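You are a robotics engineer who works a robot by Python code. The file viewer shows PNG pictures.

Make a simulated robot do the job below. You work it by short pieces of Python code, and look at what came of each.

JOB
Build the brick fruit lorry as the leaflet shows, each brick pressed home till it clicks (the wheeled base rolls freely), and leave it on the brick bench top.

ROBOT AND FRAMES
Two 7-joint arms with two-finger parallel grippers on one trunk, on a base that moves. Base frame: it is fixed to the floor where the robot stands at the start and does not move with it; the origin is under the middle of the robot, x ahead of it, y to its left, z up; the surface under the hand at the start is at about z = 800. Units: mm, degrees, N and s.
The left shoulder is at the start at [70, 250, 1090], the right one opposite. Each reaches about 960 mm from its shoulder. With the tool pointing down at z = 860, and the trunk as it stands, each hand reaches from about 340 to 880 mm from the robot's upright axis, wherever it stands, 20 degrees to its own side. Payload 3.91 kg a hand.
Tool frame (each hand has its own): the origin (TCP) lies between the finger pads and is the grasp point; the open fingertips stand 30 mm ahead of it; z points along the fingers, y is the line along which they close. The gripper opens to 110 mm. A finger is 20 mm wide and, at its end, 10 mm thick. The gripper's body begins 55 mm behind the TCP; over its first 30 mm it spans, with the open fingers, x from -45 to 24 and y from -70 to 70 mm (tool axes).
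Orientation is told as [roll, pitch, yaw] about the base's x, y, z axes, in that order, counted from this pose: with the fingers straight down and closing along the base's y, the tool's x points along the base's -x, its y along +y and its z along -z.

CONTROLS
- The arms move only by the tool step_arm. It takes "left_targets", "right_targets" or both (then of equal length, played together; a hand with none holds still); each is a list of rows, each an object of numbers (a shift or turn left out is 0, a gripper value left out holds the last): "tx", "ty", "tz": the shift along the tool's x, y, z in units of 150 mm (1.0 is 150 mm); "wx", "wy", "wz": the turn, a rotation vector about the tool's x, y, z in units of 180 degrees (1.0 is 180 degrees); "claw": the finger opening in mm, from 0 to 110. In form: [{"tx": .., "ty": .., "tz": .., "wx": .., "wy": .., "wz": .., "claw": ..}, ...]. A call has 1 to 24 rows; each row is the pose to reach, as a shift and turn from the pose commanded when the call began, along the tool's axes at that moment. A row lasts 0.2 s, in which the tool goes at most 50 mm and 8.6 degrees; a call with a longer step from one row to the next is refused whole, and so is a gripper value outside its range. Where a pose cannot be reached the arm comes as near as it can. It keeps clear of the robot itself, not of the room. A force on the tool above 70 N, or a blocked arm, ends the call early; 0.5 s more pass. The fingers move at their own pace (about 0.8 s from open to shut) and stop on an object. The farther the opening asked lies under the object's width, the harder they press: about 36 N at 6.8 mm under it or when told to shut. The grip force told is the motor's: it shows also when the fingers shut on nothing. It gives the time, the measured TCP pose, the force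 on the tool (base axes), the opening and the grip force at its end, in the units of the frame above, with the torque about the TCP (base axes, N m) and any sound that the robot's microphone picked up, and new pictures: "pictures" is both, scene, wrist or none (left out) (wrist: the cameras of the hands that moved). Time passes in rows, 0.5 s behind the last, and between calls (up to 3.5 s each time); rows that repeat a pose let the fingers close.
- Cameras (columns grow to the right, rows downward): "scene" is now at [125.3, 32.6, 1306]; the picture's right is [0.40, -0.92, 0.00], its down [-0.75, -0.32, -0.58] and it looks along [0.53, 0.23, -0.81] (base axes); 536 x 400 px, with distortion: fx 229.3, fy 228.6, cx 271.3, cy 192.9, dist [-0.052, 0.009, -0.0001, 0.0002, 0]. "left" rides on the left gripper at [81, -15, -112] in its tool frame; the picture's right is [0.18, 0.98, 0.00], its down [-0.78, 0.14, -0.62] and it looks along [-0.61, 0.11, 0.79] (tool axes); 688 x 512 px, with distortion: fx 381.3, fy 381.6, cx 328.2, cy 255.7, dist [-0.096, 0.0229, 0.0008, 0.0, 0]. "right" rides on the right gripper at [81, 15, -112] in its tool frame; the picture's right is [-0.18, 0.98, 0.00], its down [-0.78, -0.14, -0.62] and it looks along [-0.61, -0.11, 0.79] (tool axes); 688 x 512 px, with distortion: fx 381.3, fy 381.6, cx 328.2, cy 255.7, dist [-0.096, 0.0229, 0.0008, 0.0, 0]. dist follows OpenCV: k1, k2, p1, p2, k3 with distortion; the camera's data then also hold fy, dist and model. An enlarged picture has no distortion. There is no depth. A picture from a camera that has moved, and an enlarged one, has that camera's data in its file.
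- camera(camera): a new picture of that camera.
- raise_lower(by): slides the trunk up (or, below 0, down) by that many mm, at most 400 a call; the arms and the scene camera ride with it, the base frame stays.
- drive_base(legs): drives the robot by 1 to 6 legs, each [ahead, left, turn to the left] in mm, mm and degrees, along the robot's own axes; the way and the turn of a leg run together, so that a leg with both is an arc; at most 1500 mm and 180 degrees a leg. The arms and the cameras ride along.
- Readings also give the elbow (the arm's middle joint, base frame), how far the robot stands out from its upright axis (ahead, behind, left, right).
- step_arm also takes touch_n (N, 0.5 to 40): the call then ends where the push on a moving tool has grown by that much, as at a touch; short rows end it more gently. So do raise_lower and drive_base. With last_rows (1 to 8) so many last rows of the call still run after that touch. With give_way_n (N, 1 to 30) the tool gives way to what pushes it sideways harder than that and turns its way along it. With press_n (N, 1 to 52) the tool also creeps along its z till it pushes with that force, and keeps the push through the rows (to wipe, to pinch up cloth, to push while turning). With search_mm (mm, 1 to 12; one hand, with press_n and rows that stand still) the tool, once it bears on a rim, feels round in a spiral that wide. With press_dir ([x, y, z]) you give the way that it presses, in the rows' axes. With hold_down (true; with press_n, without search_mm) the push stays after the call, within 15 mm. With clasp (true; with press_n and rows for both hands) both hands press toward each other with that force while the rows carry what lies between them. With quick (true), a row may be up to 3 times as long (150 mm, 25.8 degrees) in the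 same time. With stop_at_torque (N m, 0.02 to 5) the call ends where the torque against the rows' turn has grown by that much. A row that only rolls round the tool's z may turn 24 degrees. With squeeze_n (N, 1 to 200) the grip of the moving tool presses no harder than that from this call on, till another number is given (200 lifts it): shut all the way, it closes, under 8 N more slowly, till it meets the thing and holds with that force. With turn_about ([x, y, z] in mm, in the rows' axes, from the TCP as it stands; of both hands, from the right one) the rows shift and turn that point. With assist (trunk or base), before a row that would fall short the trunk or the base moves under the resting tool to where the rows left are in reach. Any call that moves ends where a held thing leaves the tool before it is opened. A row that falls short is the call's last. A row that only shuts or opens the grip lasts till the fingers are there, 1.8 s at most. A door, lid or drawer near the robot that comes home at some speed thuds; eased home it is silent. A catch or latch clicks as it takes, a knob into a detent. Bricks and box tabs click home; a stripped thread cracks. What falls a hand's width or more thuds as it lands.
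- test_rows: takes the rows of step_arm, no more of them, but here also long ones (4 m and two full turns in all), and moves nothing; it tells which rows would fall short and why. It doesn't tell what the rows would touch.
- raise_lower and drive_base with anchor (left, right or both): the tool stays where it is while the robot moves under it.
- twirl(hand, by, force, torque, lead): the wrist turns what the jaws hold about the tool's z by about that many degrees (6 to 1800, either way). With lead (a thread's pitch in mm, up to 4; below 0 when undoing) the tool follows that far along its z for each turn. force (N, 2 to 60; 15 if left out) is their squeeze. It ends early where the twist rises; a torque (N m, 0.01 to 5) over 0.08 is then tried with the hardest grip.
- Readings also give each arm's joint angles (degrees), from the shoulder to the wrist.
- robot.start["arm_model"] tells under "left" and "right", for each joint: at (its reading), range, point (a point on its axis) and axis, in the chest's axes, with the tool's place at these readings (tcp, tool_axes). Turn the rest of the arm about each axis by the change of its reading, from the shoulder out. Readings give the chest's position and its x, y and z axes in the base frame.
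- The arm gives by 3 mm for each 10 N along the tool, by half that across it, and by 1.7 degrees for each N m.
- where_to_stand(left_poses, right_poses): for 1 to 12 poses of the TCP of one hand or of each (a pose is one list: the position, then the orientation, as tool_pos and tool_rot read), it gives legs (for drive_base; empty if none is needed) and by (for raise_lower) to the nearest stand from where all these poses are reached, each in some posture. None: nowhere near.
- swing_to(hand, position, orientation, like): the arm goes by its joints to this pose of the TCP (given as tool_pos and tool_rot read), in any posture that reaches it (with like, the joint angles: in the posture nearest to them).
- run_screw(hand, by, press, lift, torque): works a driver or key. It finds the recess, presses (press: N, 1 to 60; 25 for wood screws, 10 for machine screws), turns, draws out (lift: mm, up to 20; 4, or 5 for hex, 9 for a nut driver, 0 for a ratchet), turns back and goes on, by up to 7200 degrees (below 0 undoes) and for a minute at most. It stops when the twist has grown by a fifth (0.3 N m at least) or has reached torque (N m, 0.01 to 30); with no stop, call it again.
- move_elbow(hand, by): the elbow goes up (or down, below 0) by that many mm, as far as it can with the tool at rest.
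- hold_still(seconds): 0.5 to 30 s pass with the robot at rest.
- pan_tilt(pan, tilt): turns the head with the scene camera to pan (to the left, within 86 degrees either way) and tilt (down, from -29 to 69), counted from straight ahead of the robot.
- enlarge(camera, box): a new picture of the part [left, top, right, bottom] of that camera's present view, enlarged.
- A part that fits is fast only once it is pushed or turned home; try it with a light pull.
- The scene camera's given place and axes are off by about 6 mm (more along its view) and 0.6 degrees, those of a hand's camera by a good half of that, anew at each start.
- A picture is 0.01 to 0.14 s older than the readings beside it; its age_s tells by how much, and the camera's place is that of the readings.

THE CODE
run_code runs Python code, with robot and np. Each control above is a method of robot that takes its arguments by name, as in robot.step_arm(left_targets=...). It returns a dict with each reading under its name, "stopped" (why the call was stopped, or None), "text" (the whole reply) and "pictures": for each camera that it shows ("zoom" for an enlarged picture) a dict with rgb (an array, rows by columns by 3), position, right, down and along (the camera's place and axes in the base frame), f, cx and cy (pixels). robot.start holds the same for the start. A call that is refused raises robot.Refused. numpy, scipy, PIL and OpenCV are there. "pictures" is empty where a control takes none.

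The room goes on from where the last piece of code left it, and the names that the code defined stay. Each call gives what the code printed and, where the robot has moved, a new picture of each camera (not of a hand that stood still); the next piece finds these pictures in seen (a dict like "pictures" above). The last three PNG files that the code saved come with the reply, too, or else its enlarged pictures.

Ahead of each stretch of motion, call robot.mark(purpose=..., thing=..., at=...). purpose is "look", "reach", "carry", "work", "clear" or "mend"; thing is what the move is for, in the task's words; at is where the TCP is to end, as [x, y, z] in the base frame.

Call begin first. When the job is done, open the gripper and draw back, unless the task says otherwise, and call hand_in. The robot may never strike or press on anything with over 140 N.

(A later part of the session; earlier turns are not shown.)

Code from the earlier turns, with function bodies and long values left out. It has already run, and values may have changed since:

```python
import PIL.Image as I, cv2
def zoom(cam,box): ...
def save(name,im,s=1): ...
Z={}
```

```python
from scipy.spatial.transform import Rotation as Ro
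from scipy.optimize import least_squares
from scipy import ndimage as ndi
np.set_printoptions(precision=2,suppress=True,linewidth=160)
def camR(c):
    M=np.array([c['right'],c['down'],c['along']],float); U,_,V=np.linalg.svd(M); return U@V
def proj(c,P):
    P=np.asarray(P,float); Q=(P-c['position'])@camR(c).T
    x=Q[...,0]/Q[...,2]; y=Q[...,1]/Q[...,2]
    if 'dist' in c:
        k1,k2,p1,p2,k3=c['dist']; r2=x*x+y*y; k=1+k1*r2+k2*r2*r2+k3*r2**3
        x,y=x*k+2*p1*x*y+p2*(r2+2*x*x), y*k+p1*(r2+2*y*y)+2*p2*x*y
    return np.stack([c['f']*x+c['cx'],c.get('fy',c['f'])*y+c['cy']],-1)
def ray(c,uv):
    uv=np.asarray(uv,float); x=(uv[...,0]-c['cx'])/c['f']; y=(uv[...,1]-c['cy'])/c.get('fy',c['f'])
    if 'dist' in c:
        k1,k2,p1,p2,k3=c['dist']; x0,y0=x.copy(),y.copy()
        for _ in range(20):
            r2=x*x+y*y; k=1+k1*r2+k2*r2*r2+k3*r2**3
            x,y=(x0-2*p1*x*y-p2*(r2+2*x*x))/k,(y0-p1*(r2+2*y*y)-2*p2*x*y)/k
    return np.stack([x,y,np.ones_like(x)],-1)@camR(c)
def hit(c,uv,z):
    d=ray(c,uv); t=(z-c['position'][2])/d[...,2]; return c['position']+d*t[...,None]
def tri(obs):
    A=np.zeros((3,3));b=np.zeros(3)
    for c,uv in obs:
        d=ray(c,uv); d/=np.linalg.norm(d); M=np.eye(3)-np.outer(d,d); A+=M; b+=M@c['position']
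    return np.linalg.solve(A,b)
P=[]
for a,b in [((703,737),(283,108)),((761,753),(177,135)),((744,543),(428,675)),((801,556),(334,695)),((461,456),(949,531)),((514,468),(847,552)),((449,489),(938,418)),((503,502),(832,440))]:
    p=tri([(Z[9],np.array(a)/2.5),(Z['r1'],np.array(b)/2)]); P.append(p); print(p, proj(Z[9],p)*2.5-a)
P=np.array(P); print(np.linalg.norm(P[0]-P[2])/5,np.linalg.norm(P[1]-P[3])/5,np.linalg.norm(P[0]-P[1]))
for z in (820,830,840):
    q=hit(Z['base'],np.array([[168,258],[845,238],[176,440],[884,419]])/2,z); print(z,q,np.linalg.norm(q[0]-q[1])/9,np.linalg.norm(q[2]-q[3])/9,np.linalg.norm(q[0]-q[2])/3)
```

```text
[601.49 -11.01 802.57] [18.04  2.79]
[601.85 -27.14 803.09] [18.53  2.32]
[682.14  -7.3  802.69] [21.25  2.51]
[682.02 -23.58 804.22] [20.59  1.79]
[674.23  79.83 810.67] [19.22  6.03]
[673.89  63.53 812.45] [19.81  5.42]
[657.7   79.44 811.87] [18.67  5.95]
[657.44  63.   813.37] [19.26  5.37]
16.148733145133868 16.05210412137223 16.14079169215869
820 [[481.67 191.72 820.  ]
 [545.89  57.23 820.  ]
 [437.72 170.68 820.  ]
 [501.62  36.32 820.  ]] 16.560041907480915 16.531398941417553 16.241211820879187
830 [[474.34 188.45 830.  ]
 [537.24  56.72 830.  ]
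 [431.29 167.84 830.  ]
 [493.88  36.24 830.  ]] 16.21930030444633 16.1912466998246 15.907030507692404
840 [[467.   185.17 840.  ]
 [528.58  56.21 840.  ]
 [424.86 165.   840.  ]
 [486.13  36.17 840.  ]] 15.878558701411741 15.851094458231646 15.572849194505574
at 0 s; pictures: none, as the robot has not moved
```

```python
PIT=16.0; HS=4.5; HB=19.2; HP=6.4
def Rz(a):
    a=np.radians(a); return np.array([[np.cos(a),-np.sin(a),0],[np.sin(a),np.cos(a),0],[0,0,1]])
def zoom_at(cam,c,P,w=None):
    uv=proj(c,P); W,H=(536,400) if cam=='scene' else (688,512)
    w=w or W/6.; h=w*H/W
    l=min(max(uv[0]-w/2,0),W-w); t=min(max(uv[1]-h/2,0),H-h)
    return zoom(cam,[float(l),float(t),float(l+w),float(t+h)])
def samp(c,P,img=None):
    uv=proj(c,P); im=c['rgb'].astype(np.float32) if img is None else img
    sh=uv.shape[:-1]; u=uv.reshape(-1,2)
    out=np.stack([ndi.map_coordinates(im[...,k],[u[:,1],u[:,0]],order=1,mode='nearest') for k in range(3)],-1)
    return out.reshape(sh+(3,))
def rect(c,P,half,res,R=np.eye(3)):
    g=np.arange(-half,half+1e-6,res); X,Y=np.meshgrid(g,g)
    return samp(c,np.asarray(P)+X[...,None]*R[:,0]+Y[...,None]*R[:,1]),g
RI=3.0; RO=4.7
def ringk(res,r,w=0.3):
    n=int((r+1)/res); g=np.arange(-n,n+1)*res; X,Y=np.meshgrid(g,g); D=np.hypot(X,Y)+1e-9
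    W=np.exp(-(D-r)**2/2/w**2); W/=W.sum(); return (W*X/D).astype(np.float32),(W*Y/D).astype(np.float32)
def stud(c,P,sr=2.0,R=np.eye(3),res=0.1,ri=None):
    ri=ri or RI
    im,g=rect(c,P,sr+ri+1.5,res,R); L=np.log(im.mean(-1)+8).astype(np.float32); L=cv2.GaussianBlur(L,(0,0),1.2)
    gy,gx=np.gradient(L,res); m=np.hypot(gx,gy); s=1/(m+0.15); gx=(gx*s).astype(np.float32); gy=(gy*s).astype(np.float32)
    kx,ky=ringk(res,ri,0.2); S=cv2.filter2D(gx,-1,kx)+cv2.filter2D(gy,-1,ky)
    X,Y=np.meshgrid(g,g); S2=np.where(np.hypot(X,Y)<=sr,S,-9); i,j=np.unravel_index(S2.argmax(),S.shape)
    def sub(a,b,c_): d=a-2*b+c_; return 0 if d>=0 else float(np.clip(0.5*(a-c_)/d,-1,1))
    dx=g[j]+res*sub(S[i,j-1],S[i,j],S[i,j+1]); dy=g[i]+res*sub(S[i-1,j],S[i,j],S[i+1,j])
    Q=np.asarray(P)+dx*R[:,0]+dy*R[:,1]
    return Q,proj(c,Q),float(S[i,j])
def grid(n,m): return np.array([[(i-(n-1)/2)*PIT,(j-(m-1)/2)*PIT,0] for i in range(n) for j in range(m)])
# name: (n,m,h, picture, first stud px, last stud along n px)
SPEC={'tanA':(4,2,HB,7,(676,203),(863,218)),'purple':(3,2,HB,7,(460,217),(491,121)),'blue1A':(4,1,HB,7,(1047,310),(1150,176)),
'lime':(2,2,HB,7,(346,493),(415,470)),'amber':(2,2,HB,7,(560,414),(618,435)),'redrA':(1,1,HB,7,(846,392),None),'redrB':(1,1,HB,7,(890,568),None),
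'wplate':(4,2,HP,7,(308,793),(199,655)),'tanB':(4,2,HB,7,(595,945),(830,879)),
'brownA':(6,2,HP,8,(213,720),(169,474)),'limer':(1,1,HB,8,(382,516),None),'blue':(4,2,HB,8,(545,611),(703,683)),'green':(2,2,HP,8,(798,481),(848,476)),
'white':(4,2,HB,8,(1188,491),(1093,363)),'oranger':(1,1,HB,8,(1031,767),None),'red':(2,2,HB,8,(1188,799),(1249,806)),'blue1B':(4,1,HB,8,(901,244),(1026,204)),
'brownB':(6,2,HP,9,(761,753),(801,556)),'orange':(2,2,HB,9,(449,489),(503,502)),'slope':(4,1,HB,9,(521,355),(680,373)),'window':(4,1,2*HB,9,(510,102),(660,121)),
'base':(10,4,36,8,(313,233),(755,219))}
ZT=795.
SC=robot.start['pictures']['scene']
B={};OBS={};PZ={}
for k,(n,m,h,pi,a,b) in SPEC.items():
    z=ZT+h+HS; pa=hit(Z[pi],np.array(a)/2.5,z)
    yaw=0 if b is None else np.degrees(np.arctan2(*(hit(Z[pi],np.array(b)/2.5,z)-pa)[1::-1]))
    G=grid(n,m); ctr=pa-Rz(yaw)@G[0]
    c=zoom_at('scene',SC,ctr); PZ[k]=c
    o=[stud(c,ctr+Rz(yaw)@g,3.0) for g in G]
    OBS[k]=np.array([x[1] for x in o]); B[k]=dict(n=n,m=m,h=h,c=ctr,yaw=yaw)
    print(k,ctr,round(yaw,1),'min score',round(min(x[2] for x in o),2))
T=[]
for k in ['base','brownA','white','blue1B','window','redrB']:
    im=cv2.resize(PZ[k]['rgb'],None,fx=1.5,fy=1.5,interpolation=cv2.INTER_CUBIC)
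    for uv in OBS[k]: cv2.circle(im,tuple(np.round(((uv+.5)*1.5-.5)*16).astype(int)),24,(255,255,0),-1,cv2.LINE_AA,4)
    T.append(im)
save('o.png',np.vstack([np.hstack(T[0:2]),np.hstack(T[2:4]),np.hstack(T[4:6])]))
```

```text
tanA [432.21 337.64 818.7 ] -72.4 min score 0.79
purple [403.72 419.11 818.7 ] 21.6 min score 0.8
blue1A [448.61 253.52 818.7 ] -4.8 min score 0.79
lime [323.83 381.12 818.7 ] -43.0 min score 0.83
amber [359.31 339.91 818.7 ] -88.6 min score 0.82
redrA [383.76 288.28 818.7 ] 0 min score 0.85
redrB [345.24 253.75 818.7 ] 0 min score 0.83
wplate [251.35 373.86 805.9 ] 67.8 min score 0.76
tanB [263.69 251.1  818.7 ] -49.3 min score 0.83
brownA [305.28 162.1  805.9 ] 35.3 min score 0.84
limer [350.59 110.06 818.7 ] 0 min score 0.86
blue [347.89  30.37 818.7 ] -93.3 min score 0.86
green [430.42  -6.38 805.9 ] -60.4 min score 0.89
white [467.37 -90.05 818.7 ] 44.5 min score 0.84
oranger [351.23 -84.05 818.7 ] 0 min score 0.87
red [ 369.34 -130.59  818.7 ] -73.4 min score 0.9
blue1B [528.66 -29.31 818.7 ] -46.7 min score 0.87
brownB [637.5  -11.81 805.9 ] 3.0 min score 0.85
orange [659.07  77.07 818.7 ] -86.3 min score 0.8
slope [722.25  56.68 818.7 ] -76.4 min score 0.79
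window [817.57  89.52 837.9 ] -78.7 min score 0.7
base [480.12 111.59 835.5 ] -64.4 min score 0.82
at 0 s; pictures: o.png
```

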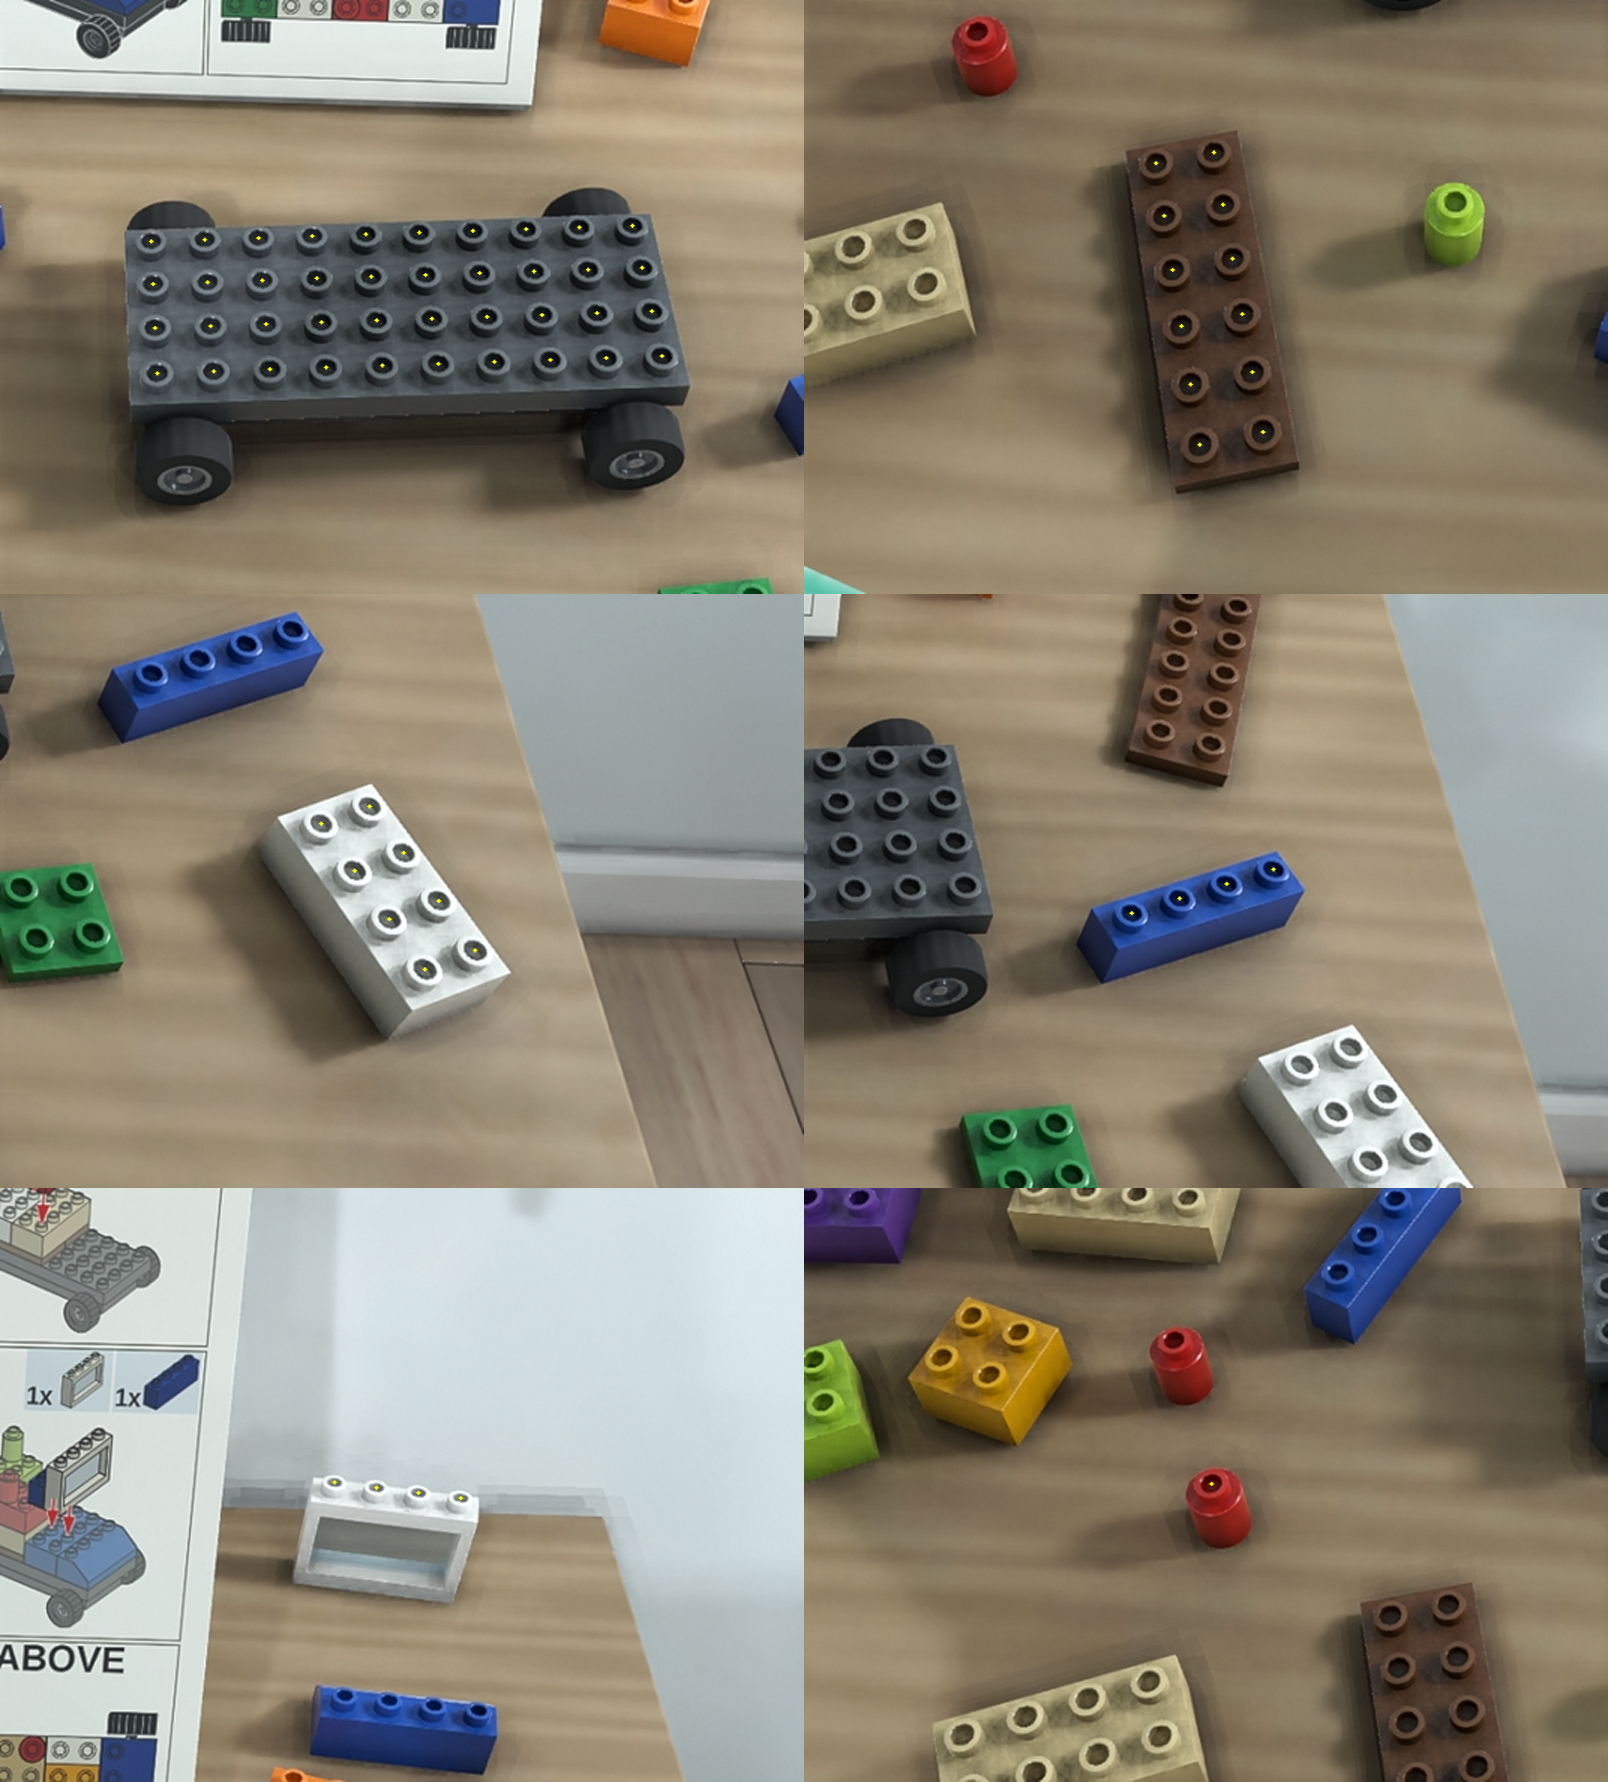

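```python
def corr(c,rv,t=(0,0,0)):
    R=Ro.from_rotvec(np.radians(rv)).as_matrix(); d=dict(c)
    for k in ('right','down','along'): d[k]=R@np.asarray(c[k])
    d['position']=np.asarray(c['position'])+np.asarray(t); return d
keys=list(SPEC)
def res(p,det=False):
    out=[]
    for i,k in enumerate(keys):
        b=B[k]; x,y,a=p[6+3*i:9+3*i]; h={HB:HB,HP:p[4],2*HB:2*HB,36:p[3]}[SPEC[k][2]]
        Pw=np.array([x,y,p[2]+h+HS])+grid(b['n'],b['m'])@Rz(a).T
        c=corr(PZ[k],[p[0],p[1],0]); c['f']=c['f']*(1+p[5]*0)
        e=(proj(c,Pw)-OBS[k]).ravel(); out.append(e)
        if det: print(k,np.round([x,y,a],1),'rms',np.sqrt((e**2).mean()).round(2))
        out.append([1e-4*(a-b['yaw'])])
    out.append([p[5]])
    return np.concatenate(out)
p0=np.r_[0,0,795,36,6.4,0,np.concatenate([[B[k]['c'][0],B[k]['c'][1],B[k]['yaw']] for k in keys])]
s=least_squares(res,p0,loss='soft_l1',f_scale=0.3); print(s.x[:6]); res(s.x,True)
J=s.jac; print(np.sqrt(np.diag(np.linalg.pinv(J.T@J)))[:6]*0.2)
PS=s.x
```

```text
[  0.1   -0.12 801.5   31.63   6.71  -0.  ]
tanA [430.2 335.1 -72.6] rms 0.06
purple [401.4 416.   22.4] rms 0.05
blue1A [446.8 251.7  -5.2] rms 0.09
lime [323.3 378.3 -44. ] rms 0.05
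amber [358.2 337.1 -88.2] rms 0.04
redrA [381.8 286.2   0. ] rms 0.0
redrB [343.8 251.6  -0. ] rms 0.0
wplate [251.  371.6  67.6] rms 0.05
tanB [263.7 249.2 -48.6] rms 0.06
brownA [304.6 162.   35.1] rms 0.05
limer [348.5 109.9   0. ] rms 0.0
blue [346.4  31.  -92.7] rms 0.04
green [428.6  -5.2 -60.4] rms 0.05
white [465.  -87.7  43.9] rms 0.04
oranger [349.5 -81.8  -0. ] rms 0.0
red [ 367.8 -127.9  -74. ] rms 0.03
blue1B [525.3 -28.2 -47.3] rms 0.06
brownB [634.1 -10.    3.4] rms 0.04
orange [654.7  77.4 -87.8] rms 0.06
slope [717.1  56.7 -76.3] rms 0.05
window [811.1  89.5 -78.6] rms 0.03
base [480.3 112.1 -64.3] rms 0.06
[0.04 0.05 0.44 0.34 0.47 0.2 ]
at 0 s; pictures: none, as the robot has not moved
```

```python
ZT=PS[2]
for i,k in enumerate(keys):
    B[k]['h']=31.6 if k=='base' else B[k]['h']
    B[k]['c']=np.array([PS[6+3*i],PS[7+3*i],ZT+B[k]['h']+HS]); B[k]['yaw']=PS[8+3*i]
def draw(c,segs,s=3,crop=None,col=(255,255,0)):
    im=cv2.resize(c['rgb'],None,fx=s,fy=s,interpolation=cv2.INTER_CUBIC)
    allp=[]
    for S in segs:
        uv=(proj(c,S)+.5)*s-.5; allp.append(uv)
        cv2.polylines(im,[np.round(uv*16).astype(np.int32)],False,col,1,cv2.LINE_AA,4)
    if crop:
        a=np.vstack(allp); l,t=np.maximum(a.min(0)-crop,0).astype(int); r,b=(a.max(0)+crop).astype(int); im=im[t:b,l:r]
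    return im
def wire(ctr,R,n,m,h,studs=True):
    a,b=n*8-.1,m*8-.1; q=np.array([[a,b],[a,-b],[-a,-b],[-a,b],[a,b]]); S=[]
    for z in (-HS,-HS-h): S.append(np.c_[q,np.full(5,z)])
    for p in q[:4]: S.append(np.array([[*p,-HS],[*p,-HS-h]]))
    t=np.linspace(0,2*np.pi,25)
    if studs:
        for g in grid(n,m)[[0,-1]]:
            for r,z in ((RO,0),(RI,0),(RO,-HS)): S.append(g+np.c_[r*np.cos(t),r*np.sin(t),np.full(25,z)])
    return [ctr+x@R.T for x in S]
def tile(T,ncol):
    H=max(t.shape[0] for t in T);W=max(t.shape[1] for t in T); nr=-(-len(T)//ncol); o=np.zeros((nr*H,ncol*W,3),np.uint8)
    for i,t in enumerate(T): o[i//ncol*H:i//ncol*H+t.shape[0],i%ncol*W:i%ncol*W+t.shape[1]]=t
    return o
T=[]
for k in ['white','red','green','wplate','window','orange']:
    b=B[k]; T.append(draw(corr(PZ[k],[PS[0],PS[1],0]),wire(b['c'],Rz(b['yaw']),b['n'],b['m'],b['h']),4,30))
save('o.png',tile(T,3))
```

```text
at 0 s; pictures: none, as the robot has not moved
```

View /workdir/runs/start0/o.png

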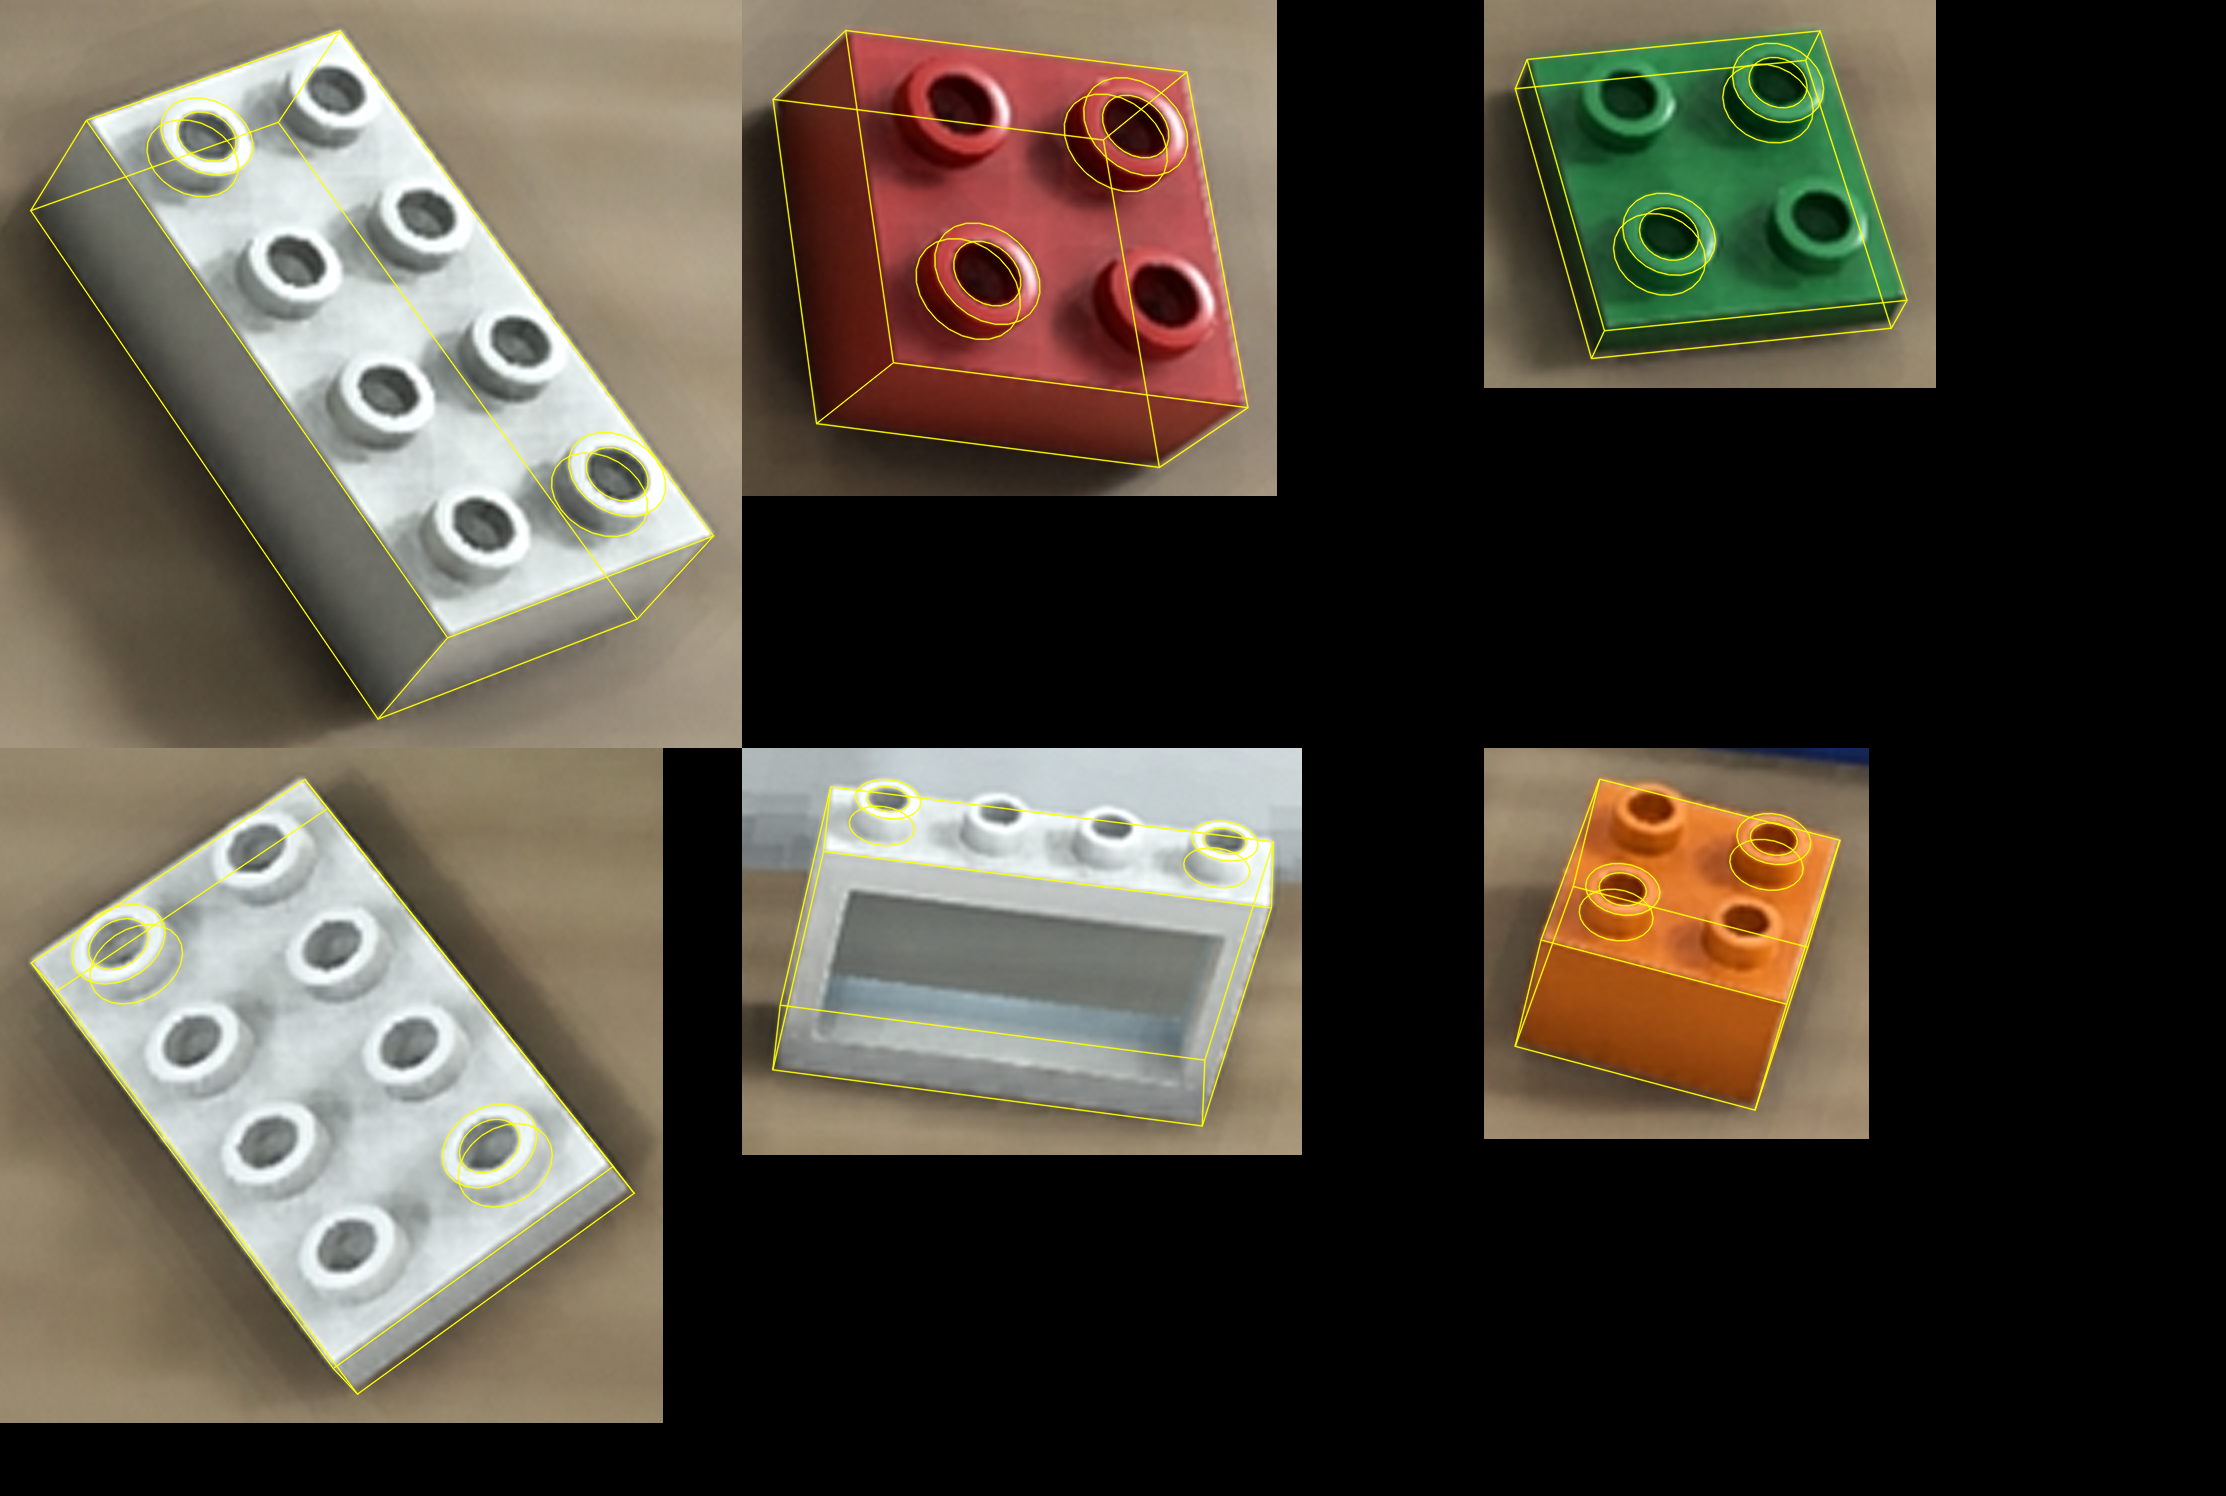

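```python
SCc=corr(SC,[PS[0],PS[1],0])
Zl=corr(zoom('scene',[150,35,335,175]),[PS[0],PS[1],0]); save('a.png',Zl['rgb'],2.5)
b=B['base']; cb=corr(PZ['base'],[PS[0],PS[1],0]); Rb=Rz(b['yaw'])
S=wire(b['c'],Rb,10,4,9.6); t=np.linspace(0,2*np.pi,40)
for su in (-1,1):
    for v in (-34,-48):
        S.append(np.array([b['c'][0],b['c'][1],ZT])+np.c_[su*66+14*np.cos(t),np.full(40,v),14+14*np.sin(t)]@Rb.T)
save('o.png',draw(cb,S,3,30))
T=[]
for h,px in (('left',(480,230)),('right',(200,250))):
    c=robot.start['pictures'][h]
    print(h,proj(c,np.array(robot.start[h+'_tool_pos'])+np.array([[-10,55,-30],[10,55,-30],[-10,-55,-30],[10,-55,-30]])))
```

```text
left [[460.87 199.92]
 [444.47 237.4 ]
 [199.71 156.69]
 [200.49 199.82]]
right [[454.35 163.34]
 [453.72 205.57]
 [196.45 205.26]
 [212.65 241.9 ]]
at 0 s; pictures: a.png, o.png
```

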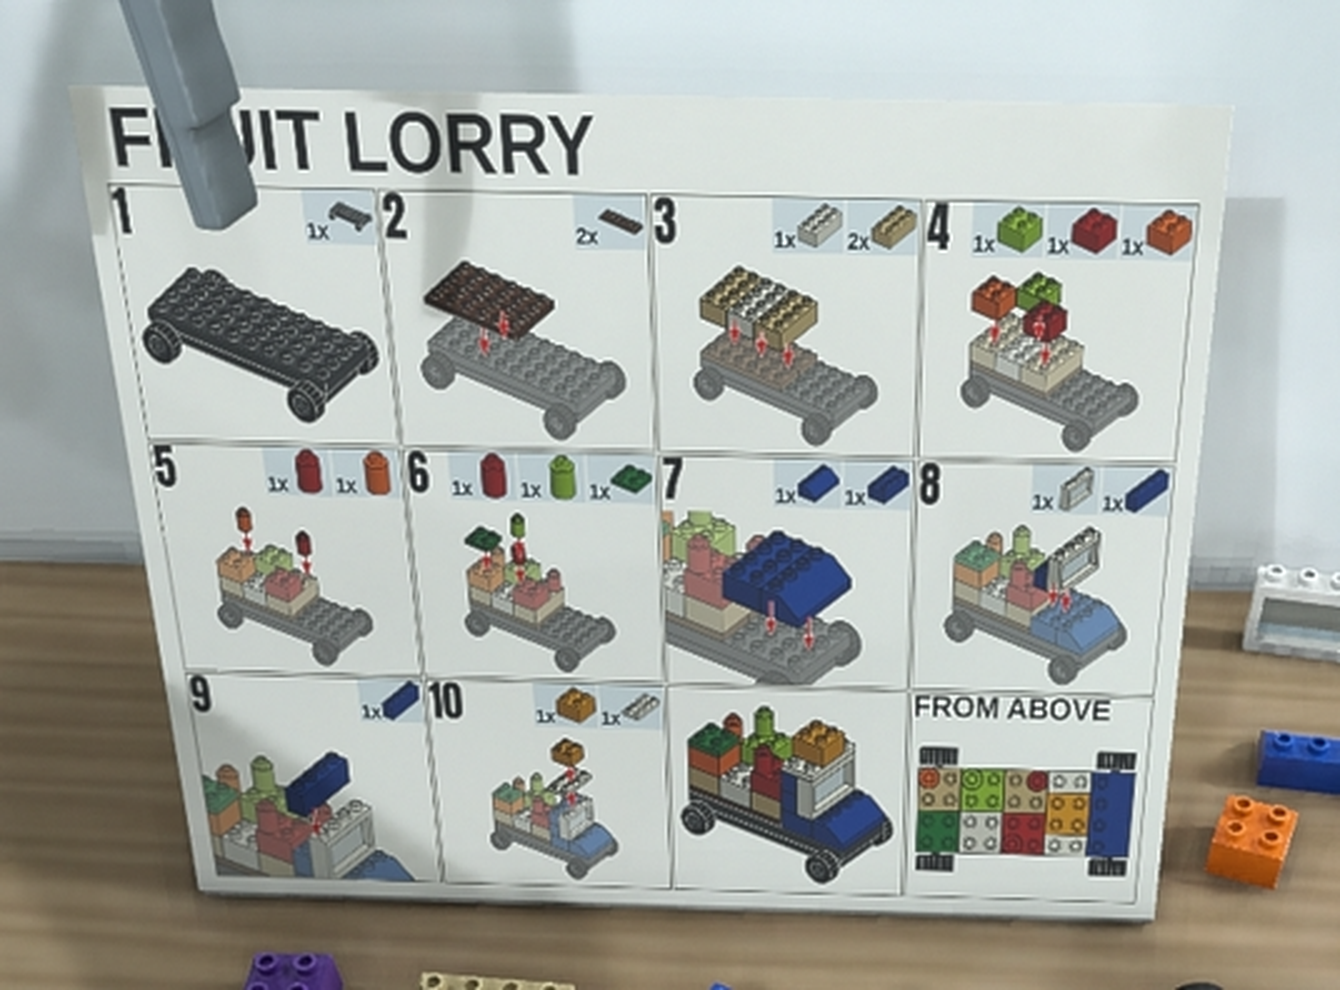

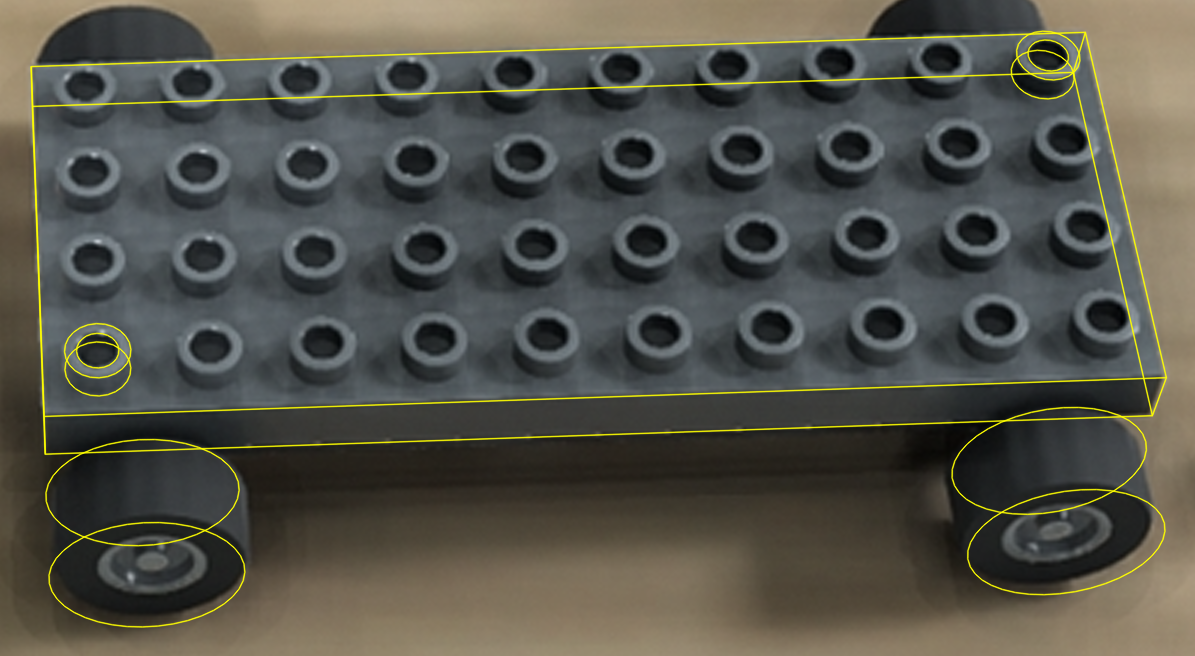

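```python
BL=hit(Zl,np.array([198,888])/2.5,ZT+3); BR=hit(Zl,np.array([1154,917])/2.5,ZT+3)
e=(BR-BL)/np.linalg.norm(BR-BL)
def onplane(c,uv,p,n): d=ray(c,uv); return c['position']+d*((p-c['position'])@n)/(d@n)
TL=onplane(Zl,np.array([69,87])/2.5,BL,e); TR=onplane(Zl,np.array([1234,106])/2.5,BR,e)
print(BL,BR,TL,TR,np.linalg.norm(BR-BL),np.linalg.norm(TL-BL))
R0=np.diag([-1.,1,-1])
def Rt(rpy): return Ro.from_euler('xyz',rpy,degrees=True).as_matrix()@R0
def rpy(R): return Ro.from_matrix(R@R0).as_euler('xyz',degrees=True)
ST=dict(robot.start)
CMD={h:(np.array(ST[h+'_tool_pos'],float),Rt(ST[h+'_tool_rot'])) for h in ('left','right')}
def row(h,p,R,claw=None):
    p0,Rc=CMD[h]; d=Rc.T@(np.asarray(p)-p0)/150; w=Ro.from_matrix(Rc.T@R).as_rotvec()/np.pi
    r=dict(tx=float(d[0]),ty=float(d[1]),tz=float(d[2]),wx=float(w[0]),wy=float(w[1]),wz=float(w[2]))
    if claw is not None: r['claw']=float(claw)
    return r
AM=robot.start['arm_model']
def fk(h,q,st=None):
    st=st or ST; m=AM[h]; R=np.eye(3); t=np.zeros(3); pts=[]
    for i in range(7):
        p=np.array(m['point'][i]); a=np.array(m['axis'][i]); a=a/np.linalg.norm(a)
        pts.append(R@p+t)
        Ri=Ro.from_rotvec(a*np.radians(q[i]-m['at'][i])).as_matrix(); t=t+R@(p-Ri@p); R=R@Ri
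    pts.append(R@np.array(m['tcp'])+t)
    C=np.array(st['chest axes']).T; cp=np.array(st['chest position'])
    return np.array(pts)@C.T+cp, C@R@np.array(m['tool_axes']).T
print(fk('right',ST['right_joint angles']))
def test(h,L):
    r=robot.test_rows(**{h+'_targets':[row(h,p,Rt([0,0,y])) for p,y in L]}); return r
r=test('right',[((560,0,1000),0),((400,100,920),35),((304.6,162,835),35)]); print(r)
r=test('left',[((400,300,1100),0),((304.6,162,950),35),((304.6,162,835),35)]); print(r['text'])
```

```text
[448.46 499.7  804.5 ] [599.88 104.42 804.5 ] [ 590.76  554.21 1064.29] [ 740.32  158.22 1065.45] 423.28426211142187 301.1839776708569
(array([[  69.2 , -173.5 , 1088.86],
       [  69.2 , -249.1 , 1088.79],
       [ 185.7 , -259.77, 1115.66],
       [ 458.16, -265.3 , 1183.24],
       [ 532.26, -179.29, 1222.32],
       [ 654.05,   26.02, 1301.81],
       [ 654.2 ,   26.01, 1246.81],
       [ 654.49,   26.16, 1111.8 ]]), array([[-1., -0.,  0.],
       [-0.,  1.,  0.],
       [-0.,  0., -1.]]))
{'stopped': None, 'text': 'every row is in reach', 'every row is in reach': '', 'pictures': {}}
left hand would fall short: row 2, 3 (row 2: joint 4 at its end (1 is at the shoulder); short by 57.0 mm and 9.0 degrees; the last pose is in reach with the trunk moved by 100.0 mm; with assist the robot looks for a place from which the rows are in reach)
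at 0 s; pictures: scene
```

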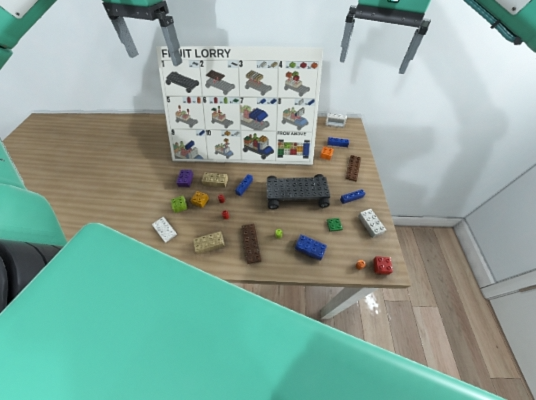

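```python
FZ={}
T=[]
for h in ('right','left'):
    c=robot.start['pictures'][h]; p,R=CMD[h]
    for sy in (1,-1):
        z=zoom_at(h,c,p+R@np.array([0,sy*58,26])); FZ[h,sy]=z
        S=[np.array([[10,sy*55,10],[10,sy*55,30],[-10,sy*55,30],[-10,sy*55,10]])@R.T+p, np.array([[10,sy*55,30],[10,sy*65,30],[10,sy*65,10]])@R.T+p]
        T.append(draw(z,S,1))
save('o.png',tile(T,2),1.5)
```

```text
at 0 s; pictures: none, as the robot has not moved
```

View /workdir/runs/start0/o.png

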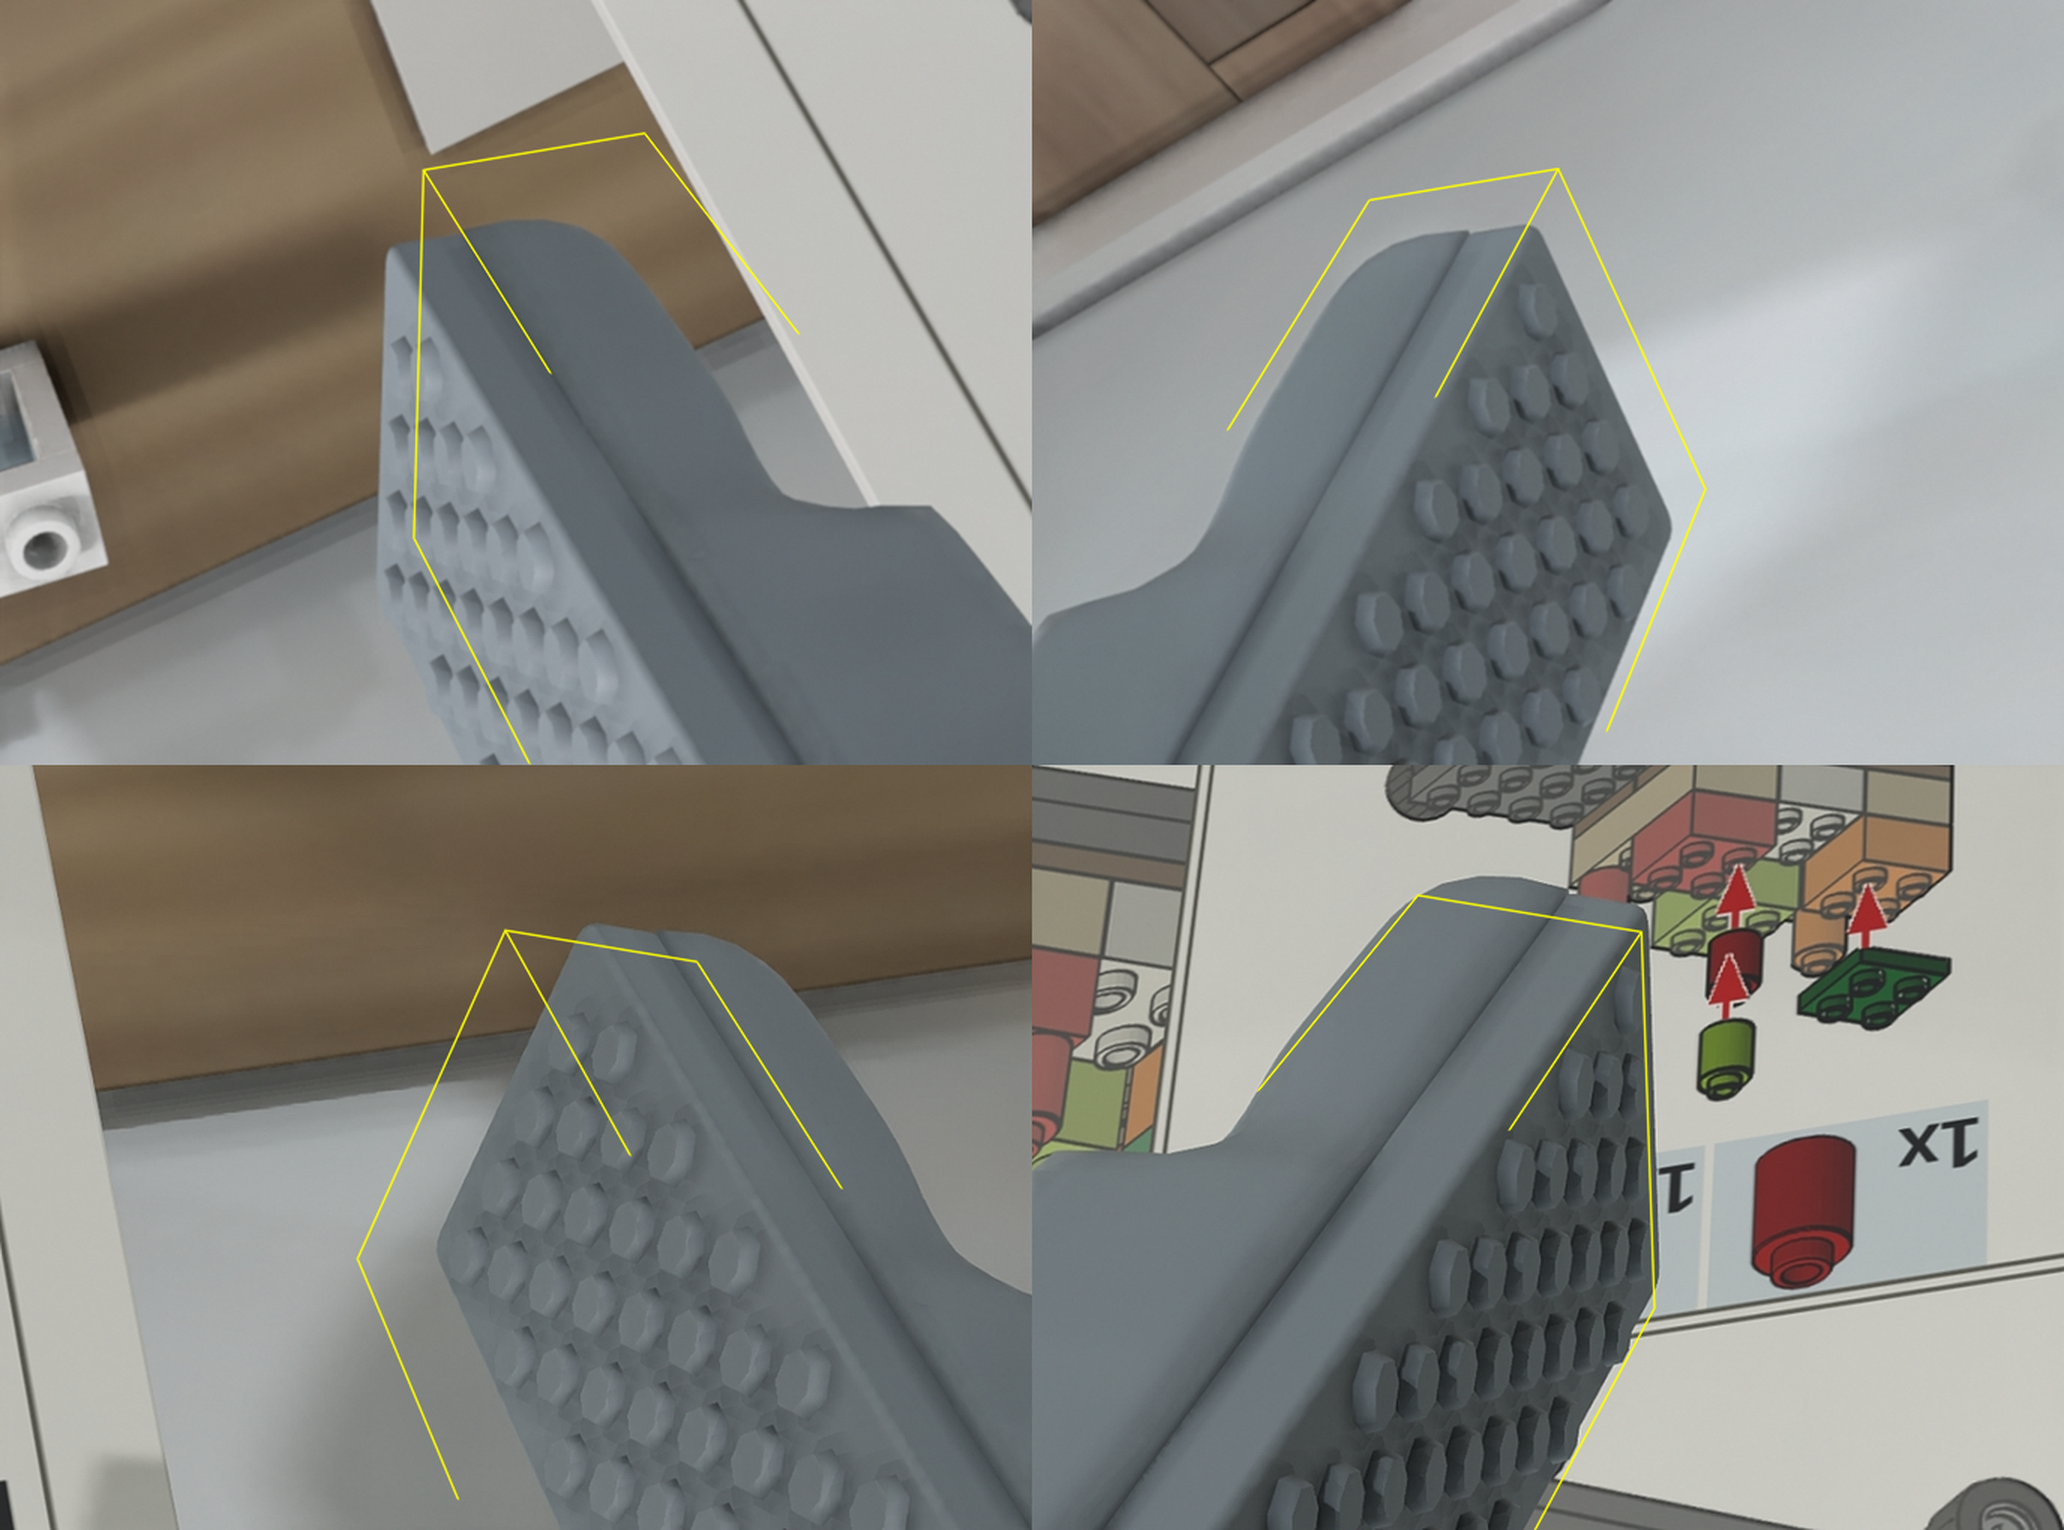

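```python
def cc(c,d):
    "camera corrected by d = rotvec(deg), shift(mm), both in camera axes"
    M=camR(c); R=Ro.from_rotvec(np.radians(d[:3])).as_matrix(); M2=R.T@M; o=dict(c)
    o['right'],o['down'],o['along']=M2; o['position']=np.asarray(c['position'])+M.T@np.asarray(d[3:6]); return o
FO={('right',1):[(388,247),(376,600)],('right',-1):[(504,224),(642,528)],('left',1):[(588,157),(435,485)],('left',-1):[(614,143),(627,520)]}
def fres(h,d,hw=10,tz=30,hy=55):
    p,R=np.array(robot.start[h+'_tool_pos']),Rt(robot.start[h+'_tool_rot']); o=[]
    for sy in (1,-1):
        o.append((proj(cc(FZ[h,sy],d),np.array([[hw,sy*hy,tz],[-hw,sy*hy,tz]])@R.T+p)-(np.array(FO[h,sy])+.5)/1.5+.5).ravel())
    return np.concatenate(o)
DC={}
for h in ('right','left'):
    s=least_squares(lambda x:np.r_[fres(h,x[:6],x[6])/2,x[:3]/0.25,x[3:6]/2.5],np.r_[np.zeros(6),10]); print(h,s.x,fres(h,s.x[:6],s.x[6])); DC[h]=s.x[:6]
# right camera's view of far bricks
c0=robot.start['pictures']['right']
def mapP(k): b=B[k]; return b['c']+grid(b['n'],b['m'])@Rz(b['yaw']).T
T=[]
for k in ('brownB','orange','slope','window'):
    z=zoom_at('right',c0,B[k]['c']); Z['r',k]=z; b=B[k]
    T.append(draw(cc(z,DC['right']),wire(b['c'],Rz(b['yaw']),b['n'],b['m'],b['h']),1))
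save('o2.png',tile(T,2))
```

```text
right [ 0.06  0.12 -0.41  1.3  -2.65 -0.78  9.68] [-0.91  0.64  0.95 -1.5  -1.01 -0.36  1.19  1.11]
left [-0.01 -0.07 -0.05 -1.89 -0.13  5.51  9.63] [-0.16 -0.04 -0.23 -0.13  0.22  0.04  0.06  0.11]
at 0 s; pictures: o2.png
```

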